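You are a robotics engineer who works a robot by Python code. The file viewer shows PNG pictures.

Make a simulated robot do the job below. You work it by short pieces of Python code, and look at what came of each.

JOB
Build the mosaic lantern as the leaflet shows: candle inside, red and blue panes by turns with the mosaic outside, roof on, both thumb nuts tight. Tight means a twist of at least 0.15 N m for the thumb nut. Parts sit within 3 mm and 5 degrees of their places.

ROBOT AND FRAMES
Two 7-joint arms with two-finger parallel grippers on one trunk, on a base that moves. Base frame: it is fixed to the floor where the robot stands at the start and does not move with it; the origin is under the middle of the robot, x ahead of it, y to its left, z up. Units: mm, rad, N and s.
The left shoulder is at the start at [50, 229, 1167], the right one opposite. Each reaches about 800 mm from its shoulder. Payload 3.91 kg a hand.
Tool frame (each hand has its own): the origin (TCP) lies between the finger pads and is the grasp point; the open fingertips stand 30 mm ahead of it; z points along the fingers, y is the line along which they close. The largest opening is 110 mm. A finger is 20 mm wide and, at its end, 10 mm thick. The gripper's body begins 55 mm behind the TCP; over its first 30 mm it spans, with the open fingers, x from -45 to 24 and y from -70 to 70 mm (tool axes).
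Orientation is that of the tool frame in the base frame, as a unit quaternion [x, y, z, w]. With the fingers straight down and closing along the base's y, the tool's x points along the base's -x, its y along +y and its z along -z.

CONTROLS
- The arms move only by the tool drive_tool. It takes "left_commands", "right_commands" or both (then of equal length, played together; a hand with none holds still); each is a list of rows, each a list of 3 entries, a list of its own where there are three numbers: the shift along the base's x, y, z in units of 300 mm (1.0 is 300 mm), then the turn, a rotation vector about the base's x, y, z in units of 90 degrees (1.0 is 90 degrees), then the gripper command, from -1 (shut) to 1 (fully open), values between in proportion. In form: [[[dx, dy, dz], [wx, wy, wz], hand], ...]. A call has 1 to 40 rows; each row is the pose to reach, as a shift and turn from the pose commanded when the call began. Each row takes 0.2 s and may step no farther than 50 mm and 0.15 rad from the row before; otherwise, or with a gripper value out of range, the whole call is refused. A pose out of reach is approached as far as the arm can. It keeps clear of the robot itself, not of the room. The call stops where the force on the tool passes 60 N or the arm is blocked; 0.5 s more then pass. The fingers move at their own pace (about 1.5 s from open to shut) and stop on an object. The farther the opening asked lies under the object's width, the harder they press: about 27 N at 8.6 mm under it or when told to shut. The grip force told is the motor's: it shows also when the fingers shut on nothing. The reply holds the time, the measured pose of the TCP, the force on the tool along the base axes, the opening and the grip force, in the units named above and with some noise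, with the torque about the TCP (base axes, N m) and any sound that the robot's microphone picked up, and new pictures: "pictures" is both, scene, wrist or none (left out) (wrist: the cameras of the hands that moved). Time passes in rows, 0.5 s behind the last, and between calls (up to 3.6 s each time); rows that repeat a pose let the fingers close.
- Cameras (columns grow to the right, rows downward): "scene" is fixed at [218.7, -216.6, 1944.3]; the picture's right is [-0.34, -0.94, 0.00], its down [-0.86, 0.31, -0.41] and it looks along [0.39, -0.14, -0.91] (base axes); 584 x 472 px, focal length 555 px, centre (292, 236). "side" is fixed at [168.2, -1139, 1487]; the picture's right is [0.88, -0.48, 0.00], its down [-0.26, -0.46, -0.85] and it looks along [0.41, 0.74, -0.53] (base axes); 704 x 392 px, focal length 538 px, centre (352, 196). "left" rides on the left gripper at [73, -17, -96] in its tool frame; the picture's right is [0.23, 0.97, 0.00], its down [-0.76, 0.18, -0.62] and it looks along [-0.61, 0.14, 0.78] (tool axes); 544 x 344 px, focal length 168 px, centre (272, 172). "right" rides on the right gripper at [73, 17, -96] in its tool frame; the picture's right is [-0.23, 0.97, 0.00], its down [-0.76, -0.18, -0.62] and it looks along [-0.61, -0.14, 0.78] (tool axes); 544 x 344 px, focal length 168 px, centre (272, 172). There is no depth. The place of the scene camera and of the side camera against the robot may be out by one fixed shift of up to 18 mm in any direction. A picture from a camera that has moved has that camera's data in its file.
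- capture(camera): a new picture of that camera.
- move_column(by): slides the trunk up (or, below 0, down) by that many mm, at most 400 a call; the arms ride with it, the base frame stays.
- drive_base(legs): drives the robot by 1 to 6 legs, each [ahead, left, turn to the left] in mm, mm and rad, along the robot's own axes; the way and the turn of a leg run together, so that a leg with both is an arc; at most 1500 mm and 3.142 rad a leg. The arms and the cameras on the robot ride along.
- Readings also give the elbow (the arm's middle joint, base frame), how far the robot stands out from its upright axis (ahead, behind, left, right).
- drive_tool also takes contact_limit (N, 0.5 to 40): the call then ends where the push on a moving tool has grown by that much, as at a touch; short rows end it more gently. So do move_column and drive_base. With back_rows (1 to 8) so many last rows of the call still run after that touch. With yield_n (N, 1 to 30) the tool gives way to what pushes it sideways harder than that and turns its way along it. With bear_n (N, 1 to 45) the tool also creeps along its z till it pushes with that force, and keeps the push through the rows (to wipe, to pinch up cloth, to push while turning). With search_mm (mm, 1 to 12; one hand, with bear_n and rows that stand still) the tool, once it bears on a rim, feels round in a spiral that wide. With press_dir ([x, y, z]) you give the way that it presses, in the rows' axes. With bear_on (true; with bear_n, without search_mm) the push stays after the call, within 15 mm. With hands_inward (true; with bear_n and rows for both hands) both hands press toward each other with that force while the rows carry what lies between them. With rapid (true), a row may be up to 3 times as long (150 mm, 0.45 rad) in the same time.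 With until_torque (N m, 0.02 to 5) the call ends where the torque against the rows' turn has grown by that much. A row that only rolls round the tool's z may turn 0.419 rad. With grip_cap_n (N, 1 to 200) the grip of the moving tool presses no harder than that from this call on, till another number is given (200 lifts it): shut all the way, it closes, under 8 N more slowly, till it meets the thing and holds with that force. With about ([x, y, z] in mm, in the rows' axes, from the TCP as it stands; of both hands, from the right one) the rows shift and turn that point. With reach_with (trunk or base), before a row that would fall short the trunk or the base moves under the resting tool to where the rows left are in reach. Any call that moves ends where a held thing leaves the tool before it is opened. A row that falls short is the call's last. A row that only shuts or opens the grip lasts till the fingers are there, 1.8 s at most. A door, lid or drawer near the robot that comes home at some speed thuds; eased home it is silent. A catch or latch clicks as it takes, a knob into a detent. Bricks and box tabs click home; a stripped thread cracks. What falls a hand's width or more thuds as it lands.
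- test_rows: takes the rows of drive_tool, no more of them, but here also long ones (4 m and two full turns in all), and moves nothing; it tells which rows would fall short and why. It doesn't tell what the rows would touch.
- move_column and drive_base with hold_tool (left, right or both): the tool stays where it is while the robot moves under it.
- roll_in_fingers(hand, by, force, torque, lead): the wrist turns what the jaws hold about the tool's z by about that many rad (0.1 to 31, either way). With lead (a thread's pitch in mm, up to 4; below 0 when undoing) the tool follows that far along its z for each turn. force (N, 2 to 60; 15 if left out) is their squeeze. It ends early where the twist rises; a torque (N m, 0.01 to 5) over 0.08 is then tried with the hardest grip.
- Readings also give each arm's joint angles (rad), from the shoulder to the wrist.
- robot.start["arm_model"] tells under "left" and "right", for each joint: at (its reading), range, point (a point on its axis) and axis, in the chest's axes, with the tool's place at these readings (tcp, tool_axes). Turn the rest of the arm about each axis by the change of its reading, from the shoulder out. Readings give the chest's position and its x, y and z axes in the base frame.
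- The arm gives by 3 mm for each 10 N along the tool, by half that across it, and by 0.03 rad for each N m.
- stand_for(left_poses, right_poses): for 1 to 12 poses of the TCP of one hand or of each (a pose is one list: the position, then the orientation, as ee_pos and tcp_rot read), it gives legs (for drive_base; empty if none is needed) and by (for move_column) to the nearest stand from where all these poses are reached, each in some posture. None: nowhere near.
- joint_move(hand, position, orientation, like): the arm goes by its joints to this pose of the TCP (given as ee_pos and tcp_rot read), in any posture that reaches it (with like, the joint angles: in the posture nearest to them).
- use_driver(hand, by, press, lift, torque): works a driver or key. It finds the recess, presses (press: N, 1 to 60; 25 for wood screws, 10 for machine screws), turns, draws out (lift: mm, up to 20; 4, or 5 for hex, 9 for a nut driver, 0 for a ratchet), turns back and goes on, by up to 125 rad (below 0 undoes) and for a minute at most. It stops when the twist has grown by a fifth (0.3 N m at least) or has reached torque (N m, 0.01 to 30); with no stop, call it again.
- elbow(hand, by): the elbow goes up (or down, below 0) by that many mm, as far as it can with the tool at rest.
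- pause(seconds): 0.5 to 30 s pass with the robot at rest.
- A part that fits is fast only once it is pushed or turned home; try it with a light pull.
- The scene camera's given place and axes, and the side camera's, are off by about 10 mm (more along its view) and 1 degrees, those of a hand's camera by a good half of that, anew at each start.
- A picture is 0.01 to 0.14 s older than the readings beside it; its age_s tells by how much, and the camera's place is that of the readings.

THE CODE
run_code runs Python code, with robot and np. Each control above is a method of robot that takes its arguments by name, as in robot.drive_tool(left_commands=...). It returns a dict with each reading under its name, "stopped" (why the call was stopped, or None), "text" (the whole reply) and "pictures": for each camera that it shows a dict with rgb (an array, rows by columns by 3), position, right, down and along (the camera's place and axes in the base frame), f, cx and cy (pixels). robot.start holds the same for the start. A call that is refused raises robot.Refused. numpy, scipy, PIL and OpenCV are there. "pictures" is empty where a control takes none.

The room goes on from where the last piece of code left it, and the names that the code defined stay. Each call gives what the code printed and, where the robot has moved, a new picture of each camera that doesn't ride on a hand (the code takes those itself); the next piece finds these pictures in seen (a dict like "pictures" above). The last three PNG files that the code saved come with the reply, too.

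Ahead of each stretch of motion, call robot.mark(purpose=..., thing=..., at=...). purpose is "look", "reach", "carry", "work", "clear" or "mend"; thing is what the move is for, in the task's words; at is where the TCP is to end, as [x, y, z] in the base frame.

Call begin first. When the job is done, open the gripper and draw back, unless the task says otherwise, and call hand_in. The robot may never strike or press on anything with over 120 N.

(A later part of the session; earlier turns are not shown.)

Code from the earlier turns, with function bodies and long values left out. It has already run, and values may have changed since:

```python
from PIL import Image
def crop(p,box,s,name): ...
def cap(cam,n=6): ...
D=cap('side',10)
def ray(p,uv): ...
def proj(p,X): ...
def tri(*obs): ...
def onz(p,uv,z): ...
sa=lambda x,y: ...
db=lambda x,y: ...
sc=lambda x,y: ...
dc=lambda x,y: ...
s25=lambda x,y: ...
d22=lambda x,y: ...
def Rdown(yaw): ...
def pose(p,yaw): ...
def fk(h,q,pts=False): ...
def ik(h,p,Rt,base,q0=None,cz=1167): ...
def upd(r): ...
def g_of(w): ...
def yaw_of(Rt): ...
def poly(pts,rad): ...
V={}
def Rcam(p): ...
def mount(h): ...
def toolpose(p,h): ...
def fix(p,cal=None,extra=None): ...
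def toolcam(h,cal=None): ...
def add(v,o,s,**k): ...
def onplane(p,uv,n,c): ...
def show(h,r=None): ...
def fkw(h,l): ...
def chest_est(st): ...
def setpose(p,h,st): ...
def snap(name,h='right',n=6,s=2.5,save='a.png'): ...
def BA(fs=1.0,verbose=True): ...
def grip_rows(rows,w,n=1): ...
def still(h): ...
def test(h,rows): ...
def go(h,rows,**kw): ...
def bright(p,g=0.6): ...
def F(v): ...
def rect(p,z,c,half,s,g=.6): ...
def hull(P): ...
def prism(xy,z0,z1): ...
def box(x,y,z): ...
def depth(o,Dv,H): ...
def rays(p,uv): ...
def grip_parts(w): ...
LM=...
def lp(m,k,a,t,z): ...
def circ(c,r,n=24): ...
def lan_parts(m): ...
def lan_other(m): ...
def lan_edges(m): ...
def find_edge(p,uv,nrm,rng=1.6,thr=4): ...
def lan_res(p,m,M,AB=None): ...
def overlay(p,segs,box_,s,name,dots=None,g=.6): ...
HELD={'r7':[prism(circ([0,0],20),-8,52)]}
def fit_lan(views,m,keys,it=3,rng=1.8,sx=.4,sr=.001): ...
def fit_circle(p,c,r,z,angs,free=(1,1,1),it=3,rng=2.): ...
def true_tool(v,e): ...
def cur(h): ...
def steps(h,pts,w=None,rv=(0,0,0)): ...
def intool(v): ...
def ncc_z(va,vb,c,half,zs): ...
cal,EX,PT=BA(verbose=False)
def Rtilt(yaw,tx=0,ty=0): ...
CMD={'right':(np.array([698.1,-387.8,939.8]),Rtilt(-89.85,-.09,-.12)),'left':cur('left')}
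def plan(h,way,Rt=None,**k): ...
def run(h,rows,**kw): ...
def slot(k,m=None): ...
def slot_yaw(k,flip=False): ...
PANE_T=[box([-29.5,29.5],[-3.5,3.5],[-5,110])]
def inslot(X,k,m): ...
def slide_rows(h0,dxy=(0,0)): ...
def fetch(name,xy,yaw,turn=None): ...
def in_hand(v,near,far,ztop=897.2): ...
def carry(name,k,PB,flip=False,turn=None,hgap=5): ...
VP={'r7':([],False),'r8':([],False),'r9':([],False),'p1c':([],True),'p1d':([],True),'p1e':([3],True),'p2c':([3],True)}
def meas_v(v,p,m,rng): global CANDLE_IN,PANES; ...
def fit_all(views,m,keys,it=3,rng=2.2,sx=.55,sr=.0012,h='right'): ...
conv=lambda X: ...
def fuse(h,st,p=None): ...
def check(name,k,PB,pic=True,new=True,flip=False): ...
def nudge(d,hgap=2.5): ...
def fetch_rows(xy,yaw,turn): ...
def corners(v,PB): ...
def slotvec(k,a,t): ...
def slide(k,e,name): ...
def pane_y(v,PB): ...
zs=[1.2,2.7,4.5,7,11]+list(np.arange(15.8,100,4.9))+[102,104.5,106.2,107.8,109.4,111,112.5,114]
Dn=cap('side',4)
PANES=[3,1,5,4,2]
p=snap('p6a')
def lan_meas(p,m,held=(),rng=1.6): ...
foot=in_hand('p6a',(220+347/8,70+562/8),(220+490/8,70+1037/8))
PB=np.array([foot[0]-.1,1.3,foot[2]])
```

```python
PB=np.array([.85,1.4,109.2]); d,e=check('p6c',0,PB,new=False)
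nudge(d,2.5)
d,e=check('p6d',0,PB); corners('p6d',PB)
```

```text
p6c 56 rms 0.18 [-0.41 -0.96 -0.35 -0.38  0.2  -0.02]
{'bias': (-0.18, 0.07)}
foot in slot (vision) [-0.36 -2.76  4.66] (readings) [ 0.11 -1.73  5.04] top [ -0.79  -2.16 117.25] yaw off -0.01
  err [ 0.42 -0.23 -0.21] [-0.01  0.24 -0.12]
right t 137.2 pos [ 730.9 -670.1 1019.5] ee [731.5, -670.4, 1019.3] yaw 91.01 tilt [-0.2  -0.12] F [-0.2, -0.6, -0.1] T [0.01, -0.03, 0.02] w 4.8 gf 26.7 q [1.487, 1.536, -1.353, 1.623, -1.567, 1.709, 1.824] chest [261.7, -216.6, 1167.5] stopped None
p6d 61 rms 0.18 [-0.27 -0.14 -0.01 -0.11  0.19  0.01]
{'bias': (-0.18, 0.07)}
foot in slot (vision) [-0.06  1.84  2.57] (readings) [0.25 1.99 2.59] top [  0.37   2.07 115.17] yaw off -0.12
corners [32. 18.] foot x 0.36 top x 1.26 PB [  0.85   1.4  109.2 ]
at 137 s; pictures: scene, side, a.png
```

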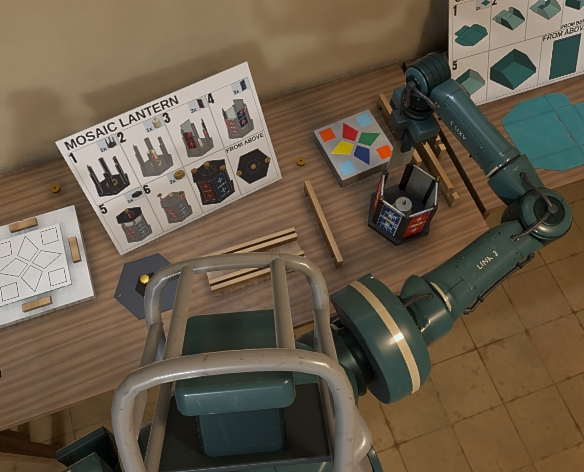

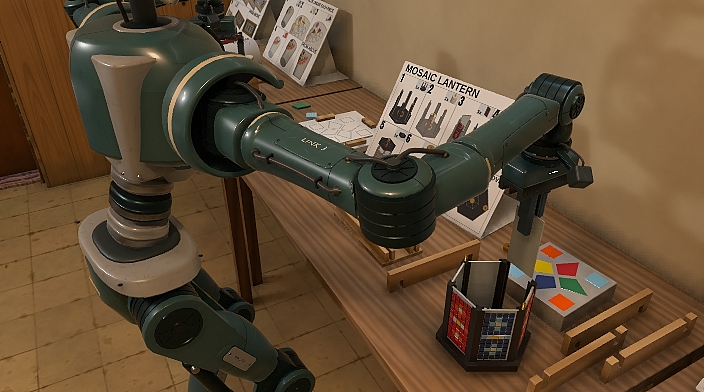

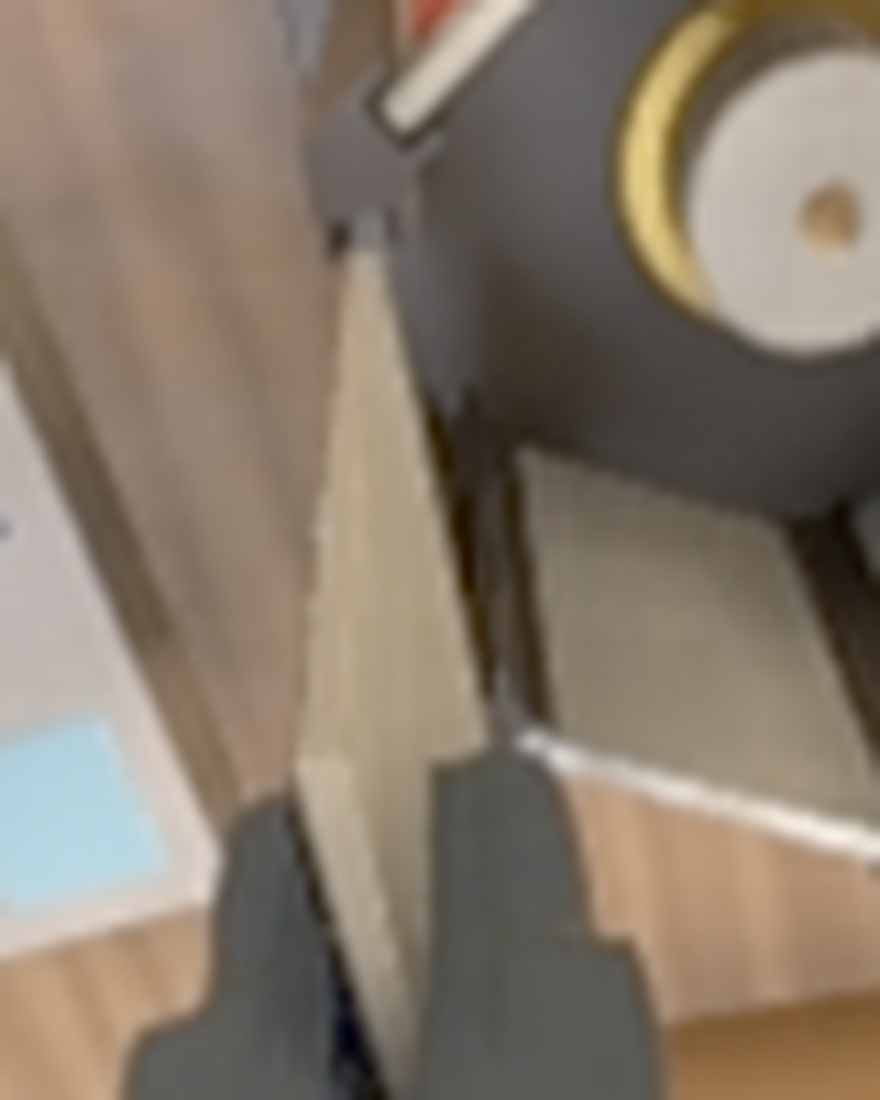

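```python
dxy=slotvec(0,0,-1.5); go('right',steps('right',[[dxy[0]*.5,dxy[1]*.5,-.3],[dxy[0],dxy[1],-.7]]))
d,e=check('p6e',0,PB); corners('p6e',PB)
```

```text
err [-0.05  0.85 -0.19] [0.01 0.21 0.03]
right t 138.1 pos [ 730.5 -670.5 1018.8] ee [730.2, -670.4, 1018.5] yaw 91.14 tilt [-0.21 -0.1 ] F [0.1, 0.2, -1.3] T [0.02, -0.03, -0.02] w 4.8 gf 26.7 q [1.485, 1.536, -1.353, 1.62, -1.567, 1.707, 1.819] chest [261.8, -216.6, 1167.4] stopped None
p6e 62 rms 0.19 [ 0.3  -1.11  0.27 -0.32 -0.03 -0.2 ]
{'bias': (-0.17, 0.06)}
foot in slot (vision) [0.16 0.39 2.12] (readings) [-0.14  1.58  1.87] top [  0.57   0.61 114.71] yaw off 0.00
corners [34. 20.] foot x 0.37 top x 1.25 PB [  0.85   1.4  109.2 ]
at 138 s; pictures: scene, side, a.png
```

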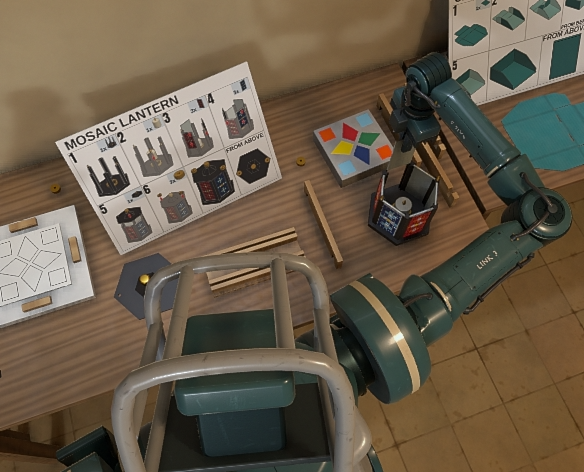

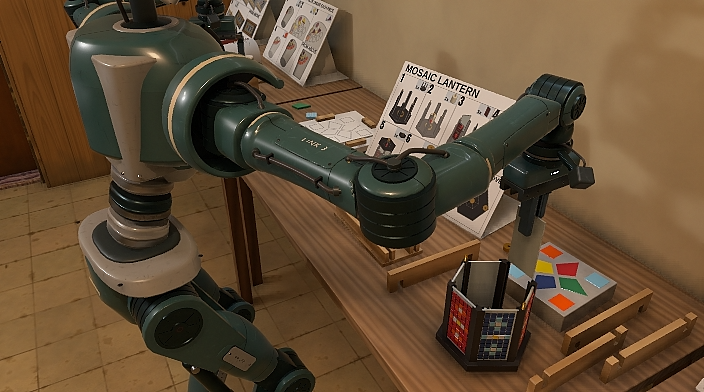

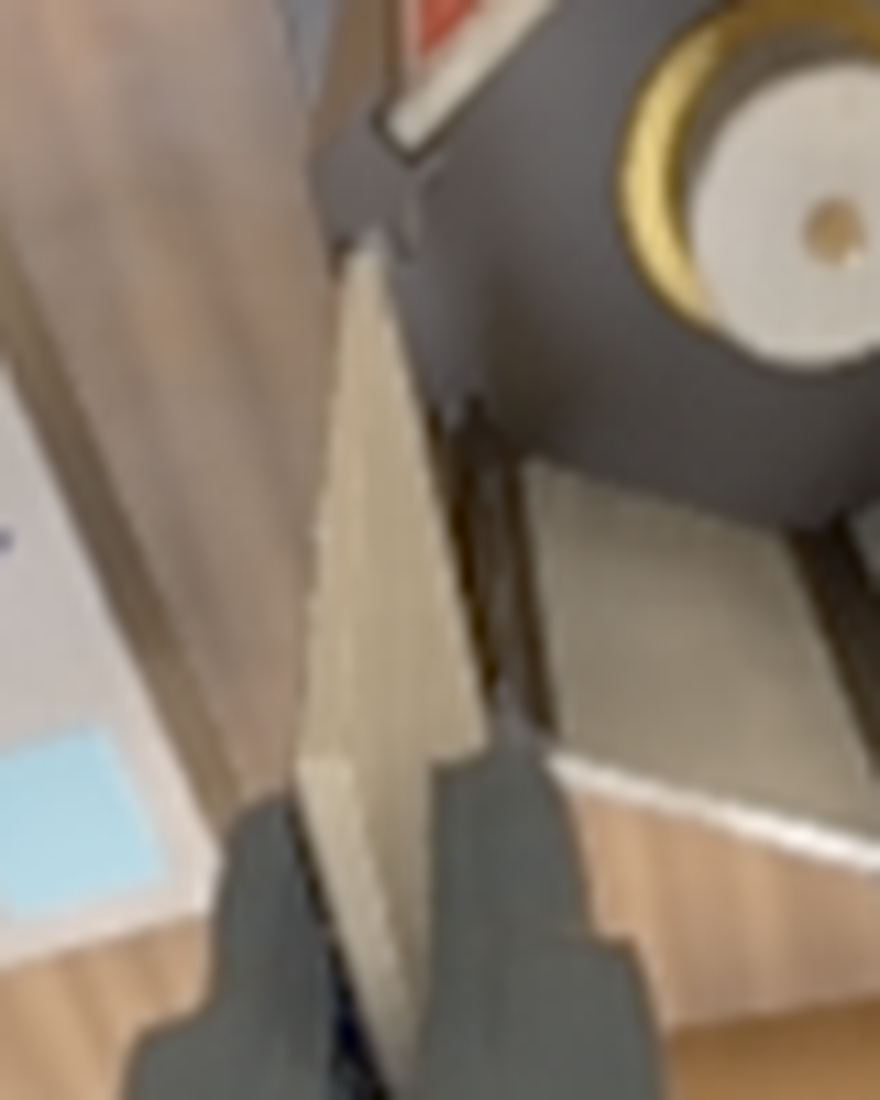

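```python
dxy=slotvec(0,-.15,-.35)
r=go('right',slide_rows(2.1,dxy),contact_limit=5.5)
p=snap('p6f'); HELD['p6f']=PANE_T; VP['p6f']=(PANES+[0],True); Dn=cap('side',4); crop(bright(Dn),(420,220,560,380),6,'b.png')
```

```text
right t 145.2 pos [ 730.9 -671.7  902.2] ee [730.9, -671.3, 902.4] yaw 90.97 tilt [-0.17 -0.11] F [-0.2, 0.4, 0.2] T [0.0, 0.03, 0.01] w 4.8 gf 26.9 q [1.262, 1.518, -1.484, 1.595, -1.593, 1.353, 1.817] chest [261.6, -216.5, 1167.4] stopped stopped in row 32 (right hand): the force on the tool changed by as much as was asked; the commanded pose now lies on the row's line, as far along as the tool got
at 145 s; pictures: scene, side, a.png, b.png
```

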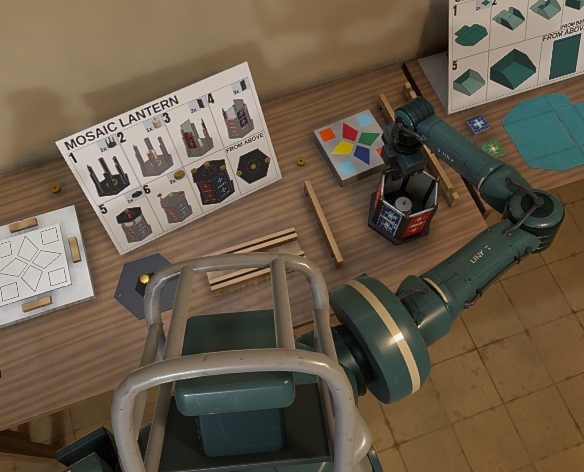

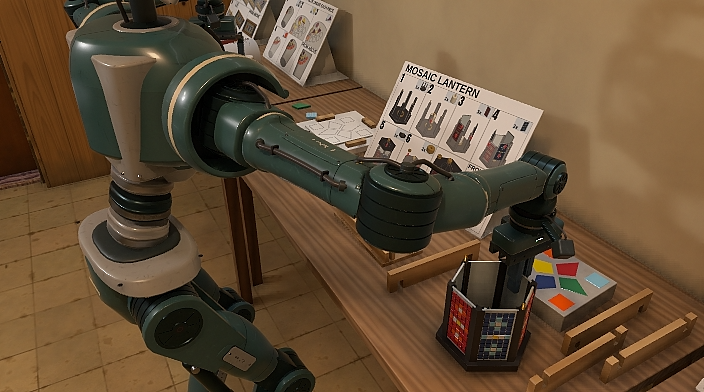

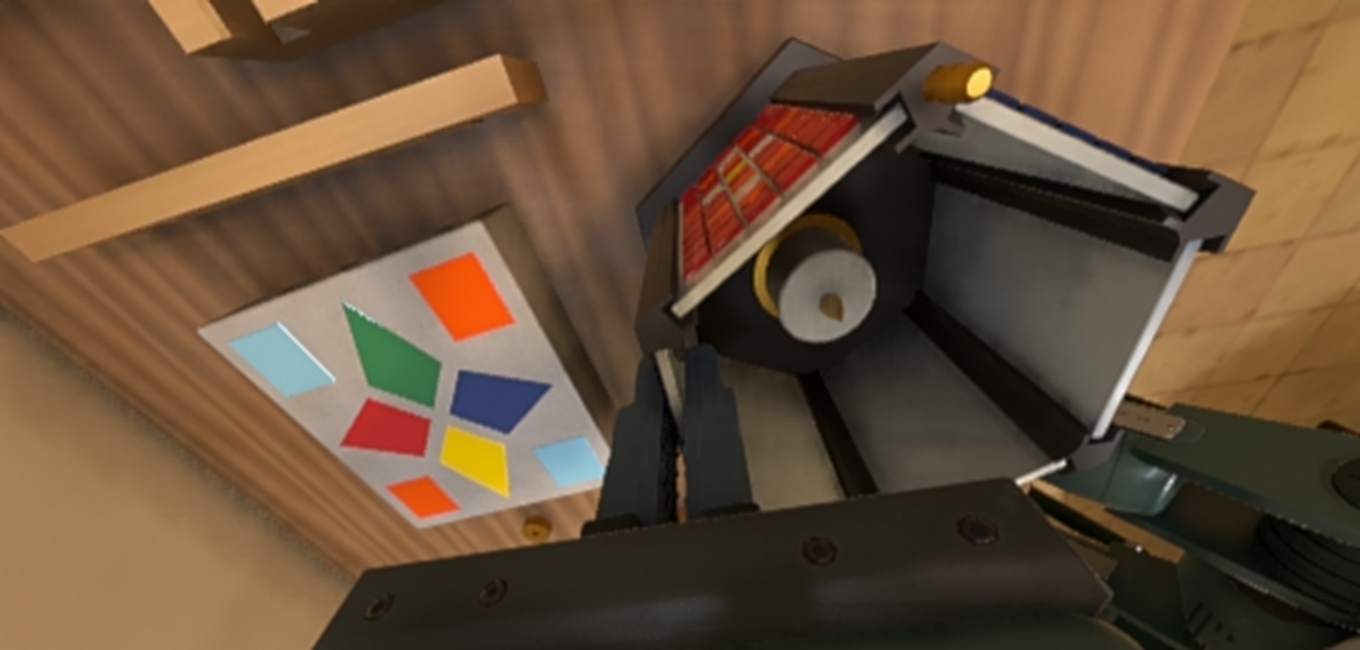

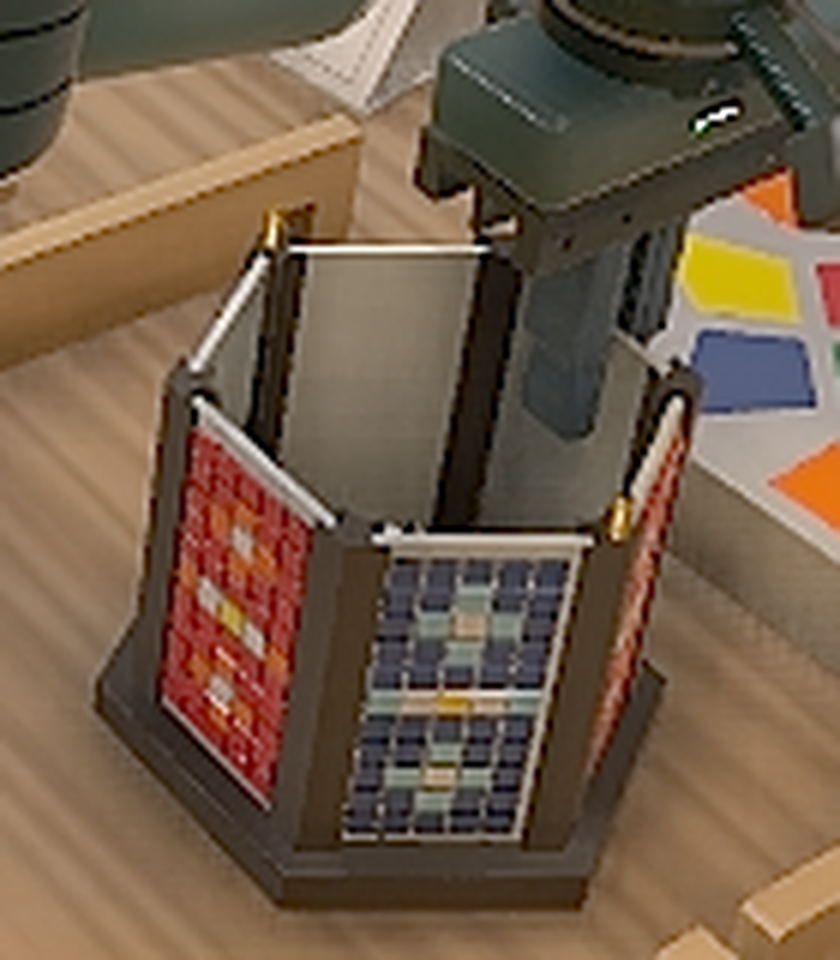

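```python
PANES=[3,1,5,4,2,0]
m,ex,Ms=fit_lan(['p4e','p5g','p6f'],LM,['bias'],it=4,rng=3.,sx=.7,sr=.001); EX.update(ex)
A=tri((F('p1e'),s25(981,86)),(F('r8'),(120+190/4,10+449/4)),(F('r9'),s25(173,511)),(F('p4e'),s25(1281,241)),(F('p3e'),s25(219,452)))
B=tri((F('p6f'),s25(979,82)),(F('p2e'),s25(1288,225)),(F('p5g'),s25(1118,489)),(F('p2c'),s25(950,160)),(F('p1c'),s25(806,383)))
print(A,B,lp(LM,1.5,67,0,0),lp(LM,4.5,67,0,0))
print('nutR',tri((F('p2e'),s25(176,148)),(F('p2c'),s25(353,135)),(F('p4e'),s25(1269,351)),(F('p4c'),s25(1102,275)),(fix(V['p1b']),s25(1028,413))))
print('hole',onz(fix(V['p6a']),s25(617,22),779.5),'corner',onz(fix(V['p6a']),s25(632,68),779.5))
crop(bright(D),(300,160,360,205),18,'a.png')
crop(bright(V['p2e']),(45,35,105,85),16,'b.png')
Image.fromarray(rect(fix(V['p6a']),779.5,(698,-142),20,20)).save('c.png')
for y in(-270,-90):
    for z in (832,900,980): print(y,z,ik('right',[698,-75,z],Rdown(y),(261.7,-215.7,10.56),[1.3,0,-1.55,1.2,-1.7,1.45,2.8 if y<-100 else -.2]))
```

```text
p4e 108 rms 0.12 [-0.64 -0.28  0.44 -0.27 -0.24 -0.26]
p5g 101 rms 0.13 [ 0.13  0.06  0.24 -1.06  0.23 -0.1 ]
p6f 124 rms 0.14 [-0.26 -0.93 -0.29  0.28  0.11  0.7 ]
{'bias': (-0.17, 0.04)}
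(array([ 669.6, -607.1,  920. ]), [0.5, 0.1, 0.6, 0.7, 0.8]) (array([ 671.9, -741.6,  918.9]), [0.6, 0.9, 0.5, 0.5, 1.2]) [ 669.6231517  -607.31807463    0.        ] [ 672.25795654 -741.29216841    0.        ]
nutR (array([ 884.9, -503.1,  789.6]), [0.4, 0.4, 0.8, 1.0, 0.5])
hole [ 698.13728084 -141.05656451  779.5       ] corner [ 699.66440488 -154.3944696   779.5       ]
-270 832 (array([ 1.15,  0.02, -1.46,  1.26, -2.  ,  1.53,  2.97]), 0.0, array([ 630., -367., 1042.]))
-270 900 (array([ 1.15,  0.01, -1.25,  1.34, -2.06,  1.75,  2.97]), 0.1, array([ 631., -365., 1045.]))
-270 980 (array([ 1.2 , -0.04, -1.06,  1.38, -2.08,  1.97,  2.97]), 0.1, array([ 633., -349., 1063.]))
-90 832 (array([ 1.28,  0.03, -1.65,  1.26, -1.82,  1.4 , -0.12]), 0.0, array([ 643., -365., 1077.]))
-90 900 (array([ 1.39,  0.05, -1.58,  1.34, -1.75,  1.51, -0.09]), 0.0, array([ 652., -371., 1110.]))
-90 980 (array([ 1.51,  0.06, -1.48,  1.38, -1.65,  1.64, -0.07]), 0.0, array([ 657., -372., 1150.]))
at 145 s; pictures: a.png, b.png, c.png
```

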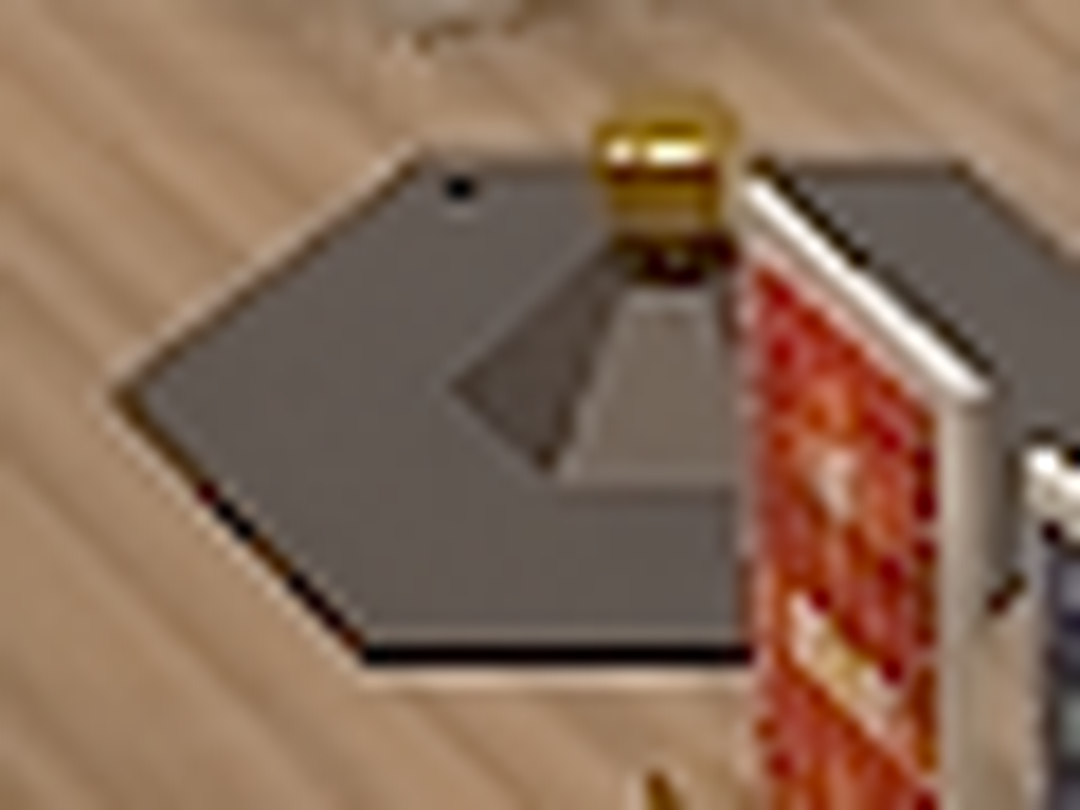

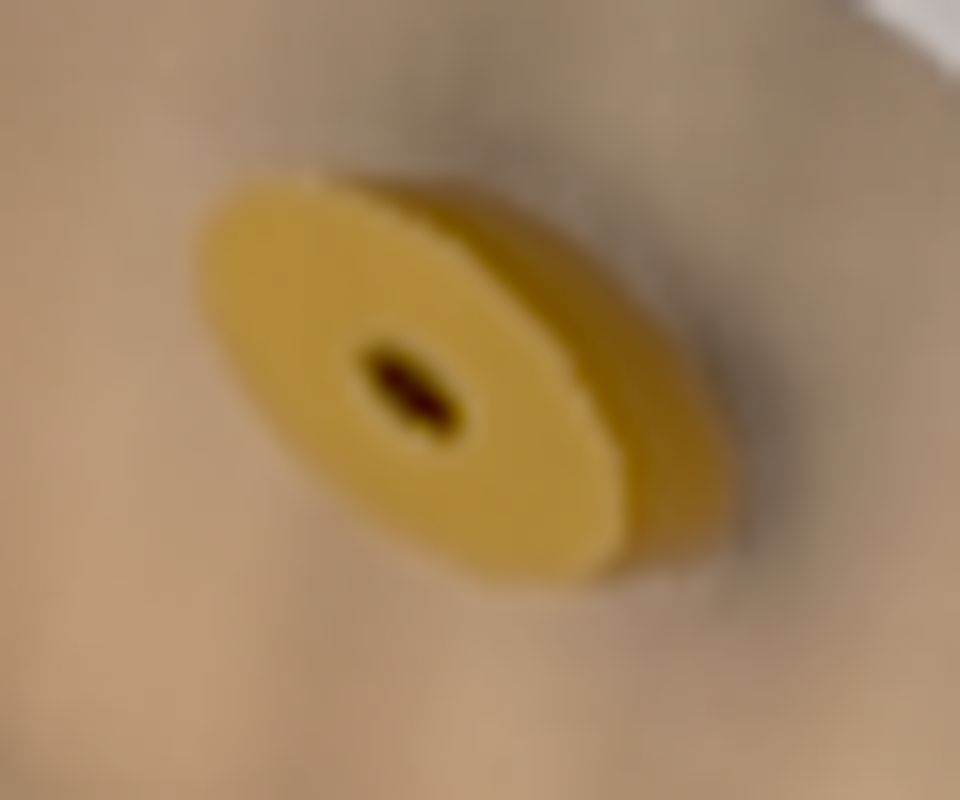

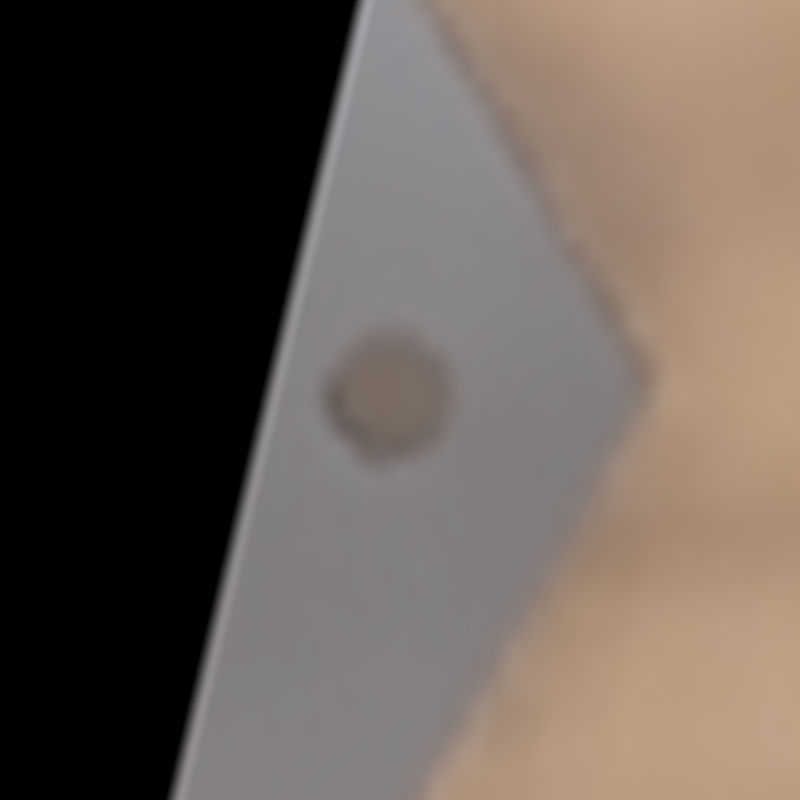

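```python
p0=CMD['right'][0]
robot.mark(purpose='clear',thing='third blue pane',at=list(p0))
go('right',steps('right',[[0,0,0]],w=24))
robot.mark(purpose='reach',thing='roof',at=[698,-75,835])
go('right',plan('right',[[p0[0],p0[1],975],[705,-300,975],[698,-75,930],[698,-75,880]],Rdown(-257),w=42,gspan=(.2,1),turn=12,rad=[30,100,45],rspan=(.1,.7),acc=8,v=42))
p=snap('ro1'); crop(bright(p),(180,20,380,220),5,'b.png')
```

```text
err [0.43 0.29 0.01] [ 0.01  0.15 -0.08]
right t 145.9 pos [ 730.9 -671.3  902.2] ee [730.9, -671.3, 902.4] yaw 91.04 tilt [-0.18 -0.09] F [-0.5, -0.2, 0.2] T [-0.01, -0.02, 0.02] w 23.7 gf 0.0 q [1.262, 1.518, -1.484, 1.597, -1.593, 1.353, 1.817] chest [261.6, -216.6, 1167.5] stopped None
  err [ 0.49 -0.51 -2.33] [ 0.08 -0.22 -0.07]
right t 150.8 pos [698.5 -75.5 877.7] ee [699.1, -75.8, 878.0] yaw 102.93 tilt [0.22 0.08] F [0.8, -0.1, -0.2] T [-0.03, 0.0, -0.01] w 41.7 gf 0.0 q [1.314, 0.047, -1.552, 1.325, -1.824, 1.513, 2.812] chest [261.6, -216.6, 1168.1] stopped None
at 151 s; pictures: scene, side, a.png, b.png
```

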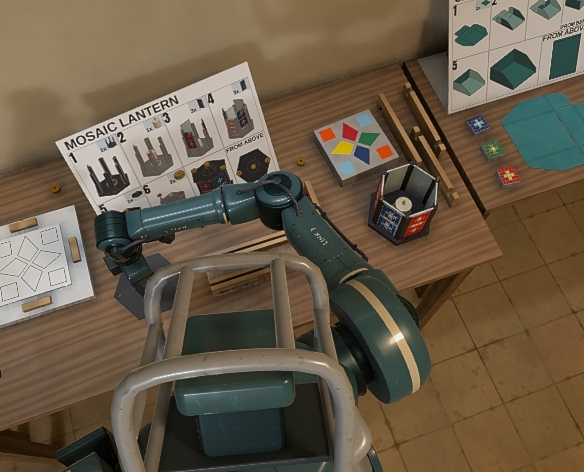

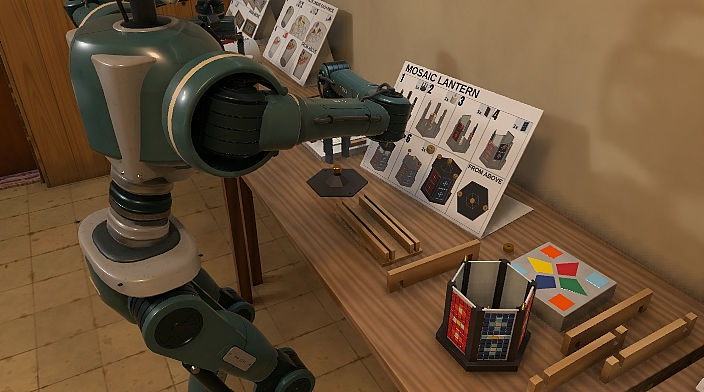

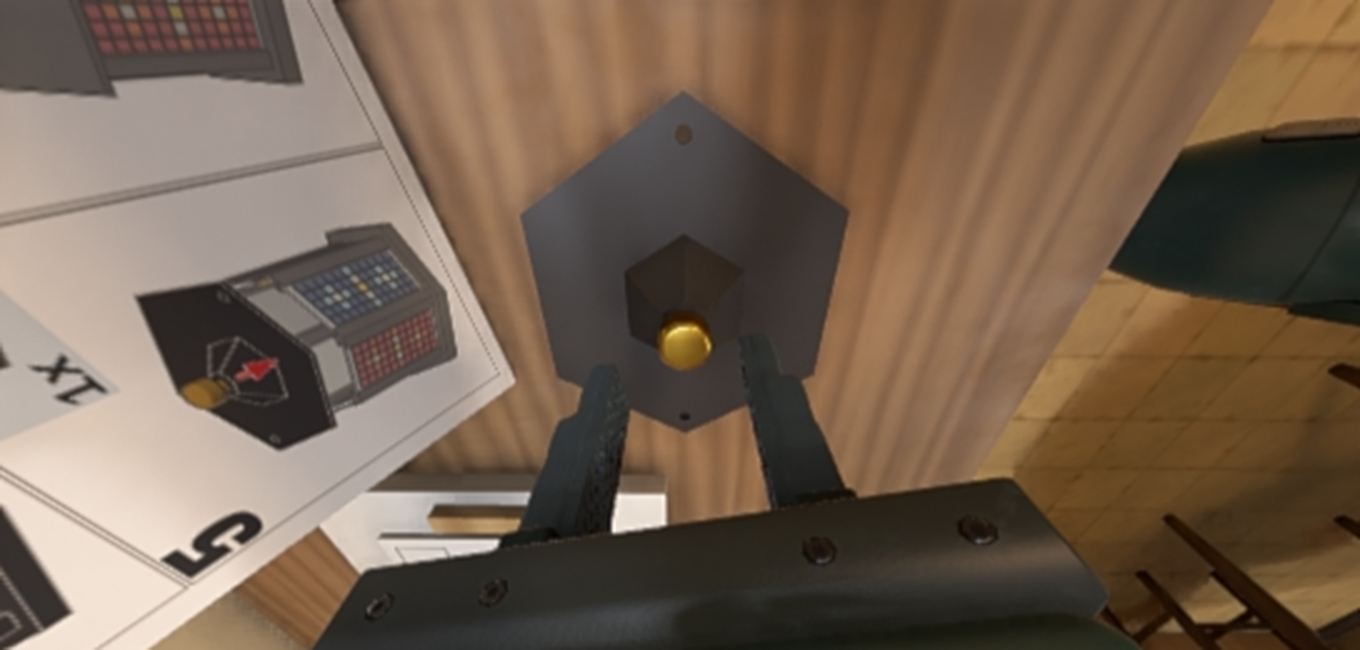

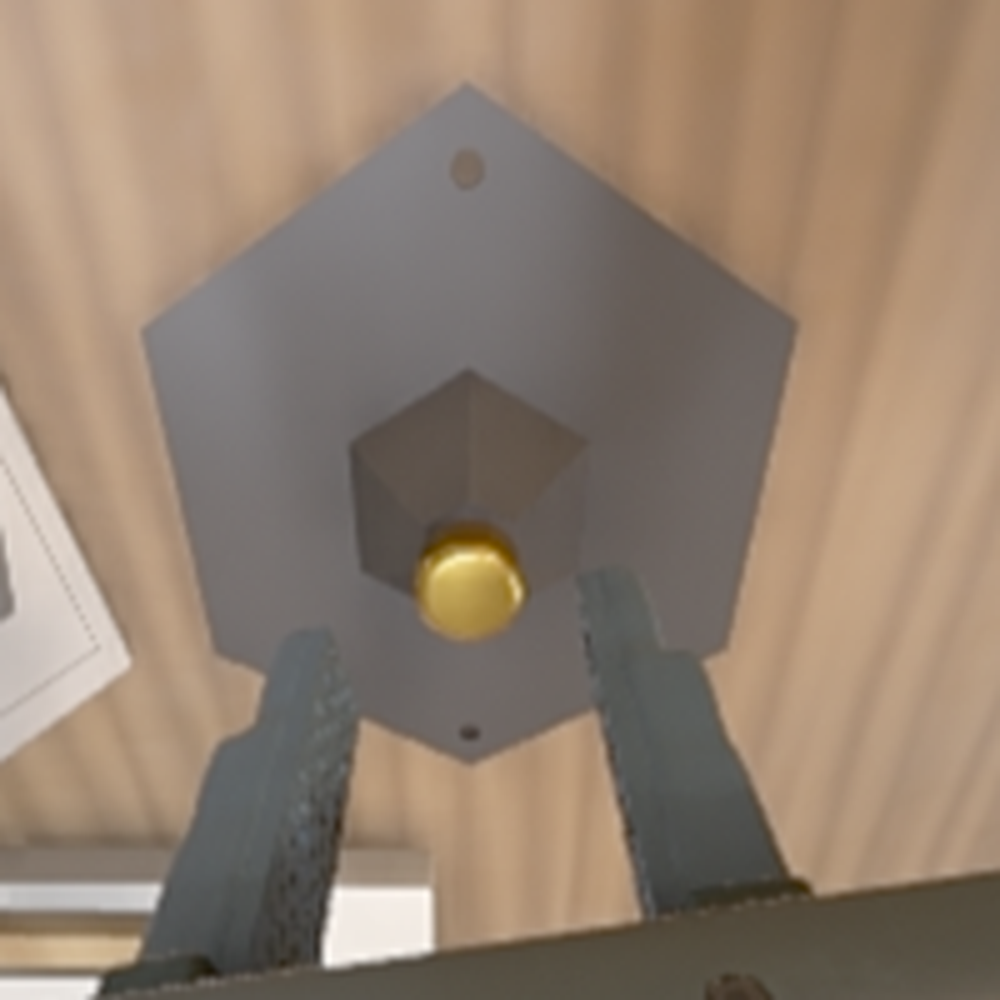

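```python
P_=fix(V['ro1']); c5=lambda x,y:(180+x/5,20+y/5)
Cn=np.array([onz(P_,c5(*q),779.8) for q in [(466,81),(797,323),(727,650),(470,765),(215,653),(141,331)]]); rc=Cn.mean(0)
print(rc,np.linalg.norm(Cn-rc,axis=1).round(1),np.degrees(np.arctan2(*(Cn-rc).T[1::-1])).round(1))
h1,h2=onz(P_,c5(467,169),779.8),onz(P_,c5(469,733),779.8); print(h1,h2,np.linalg.norm(h1-h2),(h1+h2)/2)
n=np.array([0,1.,0])
print('knob top centre',onplane(P_,c5(470,596),n,rc[1]),'far edge',onplane(P_,c5(470,641),n,rc[1]+8),'near bottom',onplane(P_,c5(470,523),n,rc[1]-8.5))
print('dia',np.linalg.norm(onz(P_,c5(415,590),819)-onz(P_,c5(525,590),819)),'cone R',np.linalg.norm(onz(P_,c5(469,367),779.8)-rc))
Dn=cap('side',10); crop(bright(Dn),(305,140,370,200),16,'a.png')
Df=fix(D); print([(z,((proj(Df,[rc[0],rc[1],z])-[305,140])*16).round()) for z in(780,800,810,820,848)])
crop(bright(V['p6a']),(470,120,544,190),12,'b.png');crop(bright(V['p3a']),(85,185,150,240),14,'c.png')
```

```text
[697.47957509 -73.6968178  779.8       ] [80.3 80.  80.4 79.9 80.1 80.1] [ -89.2 -149.3  150.8   90.8   30.8  -29. ]
[ 698.36633673 -140.94634856  779.8       ] [696.82585139  -5.8781965  779.8       ] 135.07693658064645 [697.59609406 -73.41227253 779.8       ]
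knob top centre [697.25474779 -73.6968178  823.78407299] far edge [697.18826647 -65.6968178  827.82741431] near bottom [697.30192787 -82.1968178  807.84367447]
dia 22.656784258407104 cone R 31.9840277149964
[(780, array([510., 655.])), (800, array([507., 548.])), (810, array([505., 494.])), (820, array([504., 439.])), (848, array([500., 284.]))]
at 151 s; pictures: a.png, b.png, c.png
```

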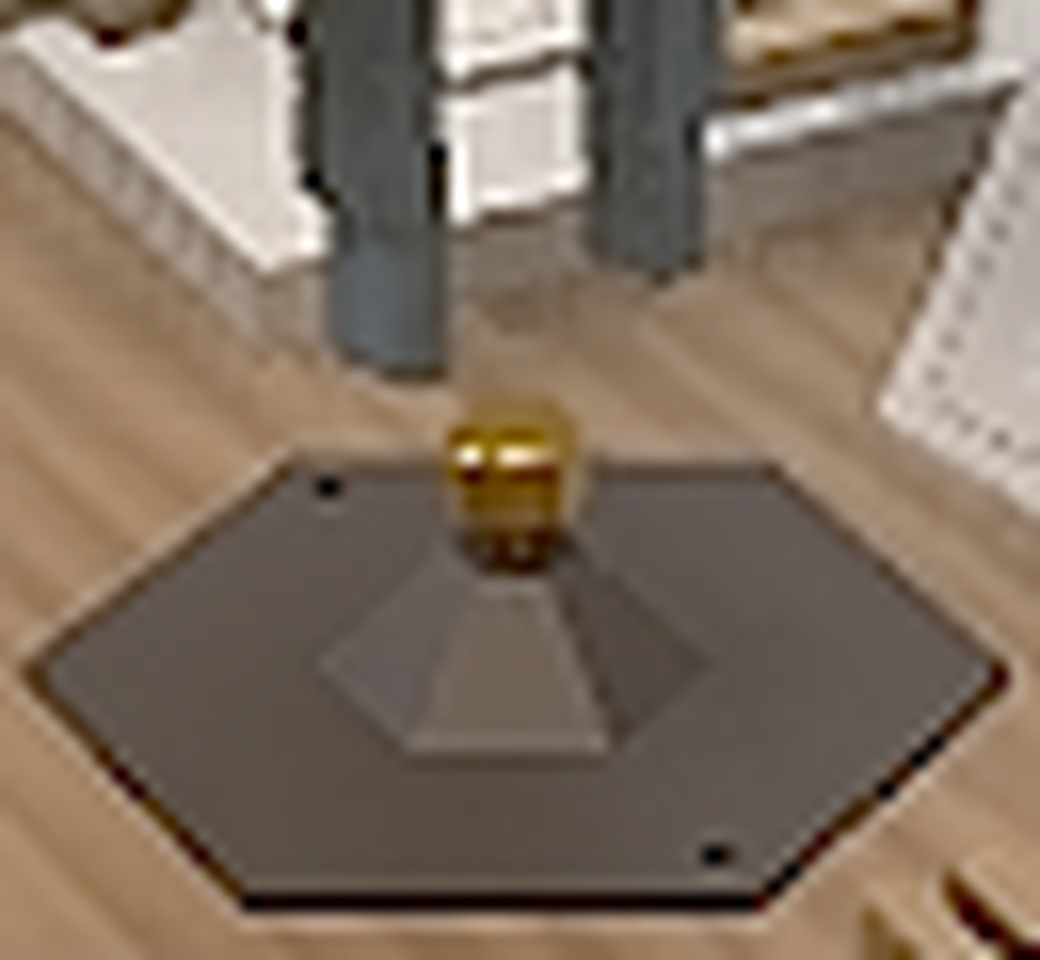

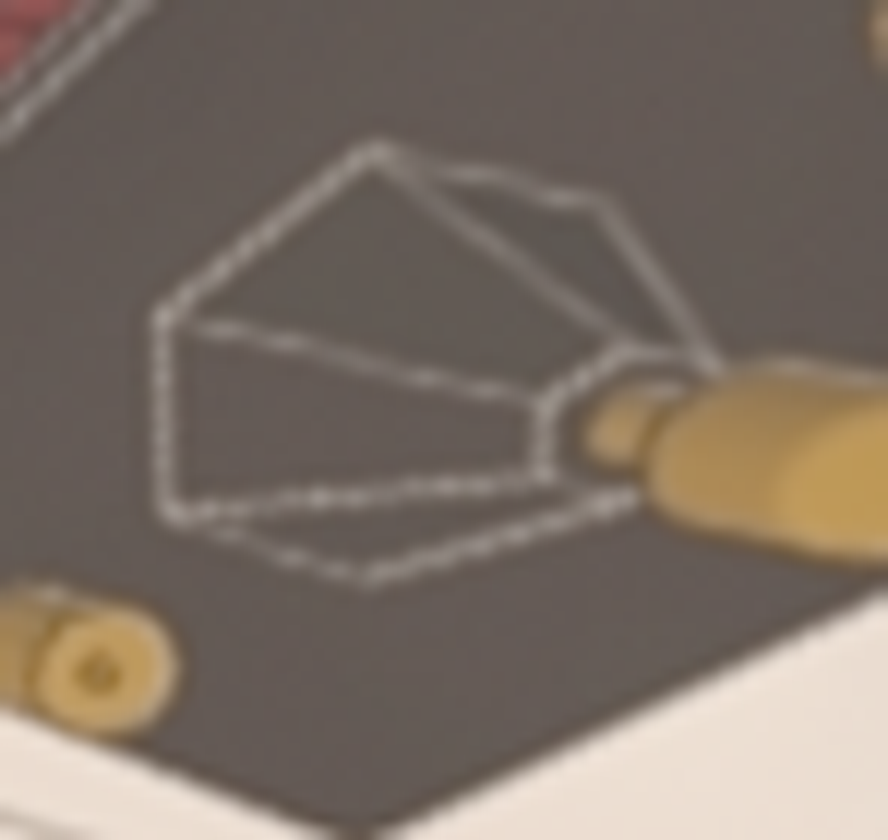

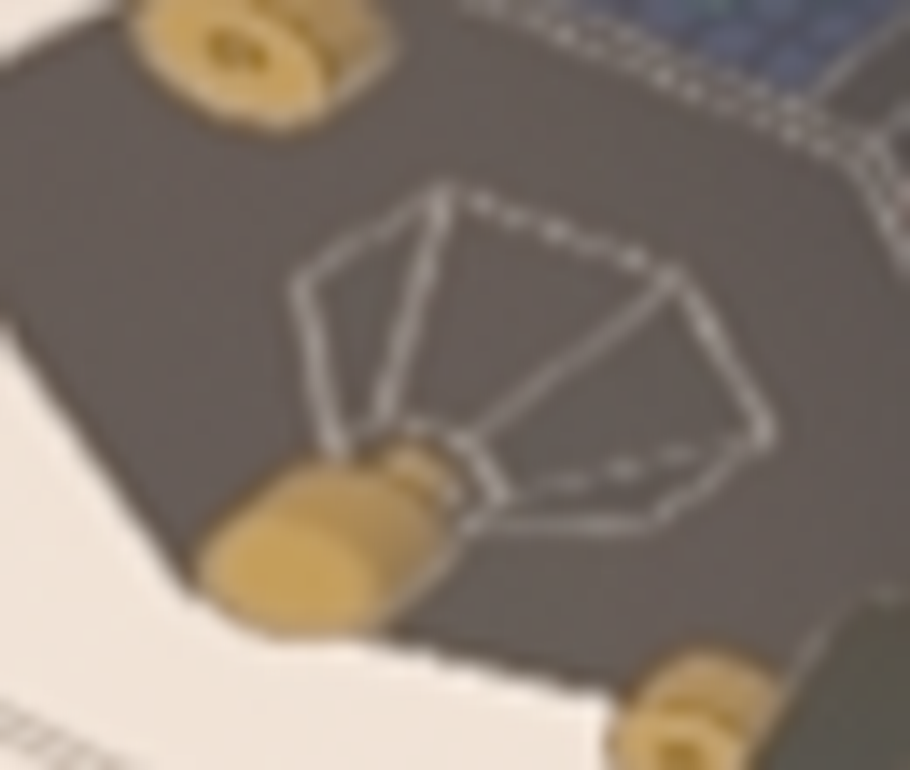

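```python
rows=plan('right',[[697.4,-74,850],[697.4,-74,834.3]],Rdown(-257),acc=6,v=18,rad=10)
go('right',grip_rows(rows,0,2))
p=snap('ro2'); crop(bright(p),(170,20,380,230),5,'b.png'); Dn=cap('side',6); crop(bright(Dn),(305,140,370,200),14,'c.png')
```

```text
err [-0.2   1.13  0.67] [ 0.24 -0.2  -0.08]
right t 153.1 pos [697.2 -72.9 835. ] ee [697.4, -73.2, 834.9] yaw 102.92 tilt [0.2  0.24] F [-0.3, 0.0, 5.6] T [-0.02, 0.0, -0.02] w 21.4 gf 26.6 q [1.248, 0.024, -1.595, 1.26, -1.873, 1.44, 2.789] chest [261.3, -216.7, 1168.1] stopped None
at 153 s; pictures: scene, side, a.png, b.png, c.png
```

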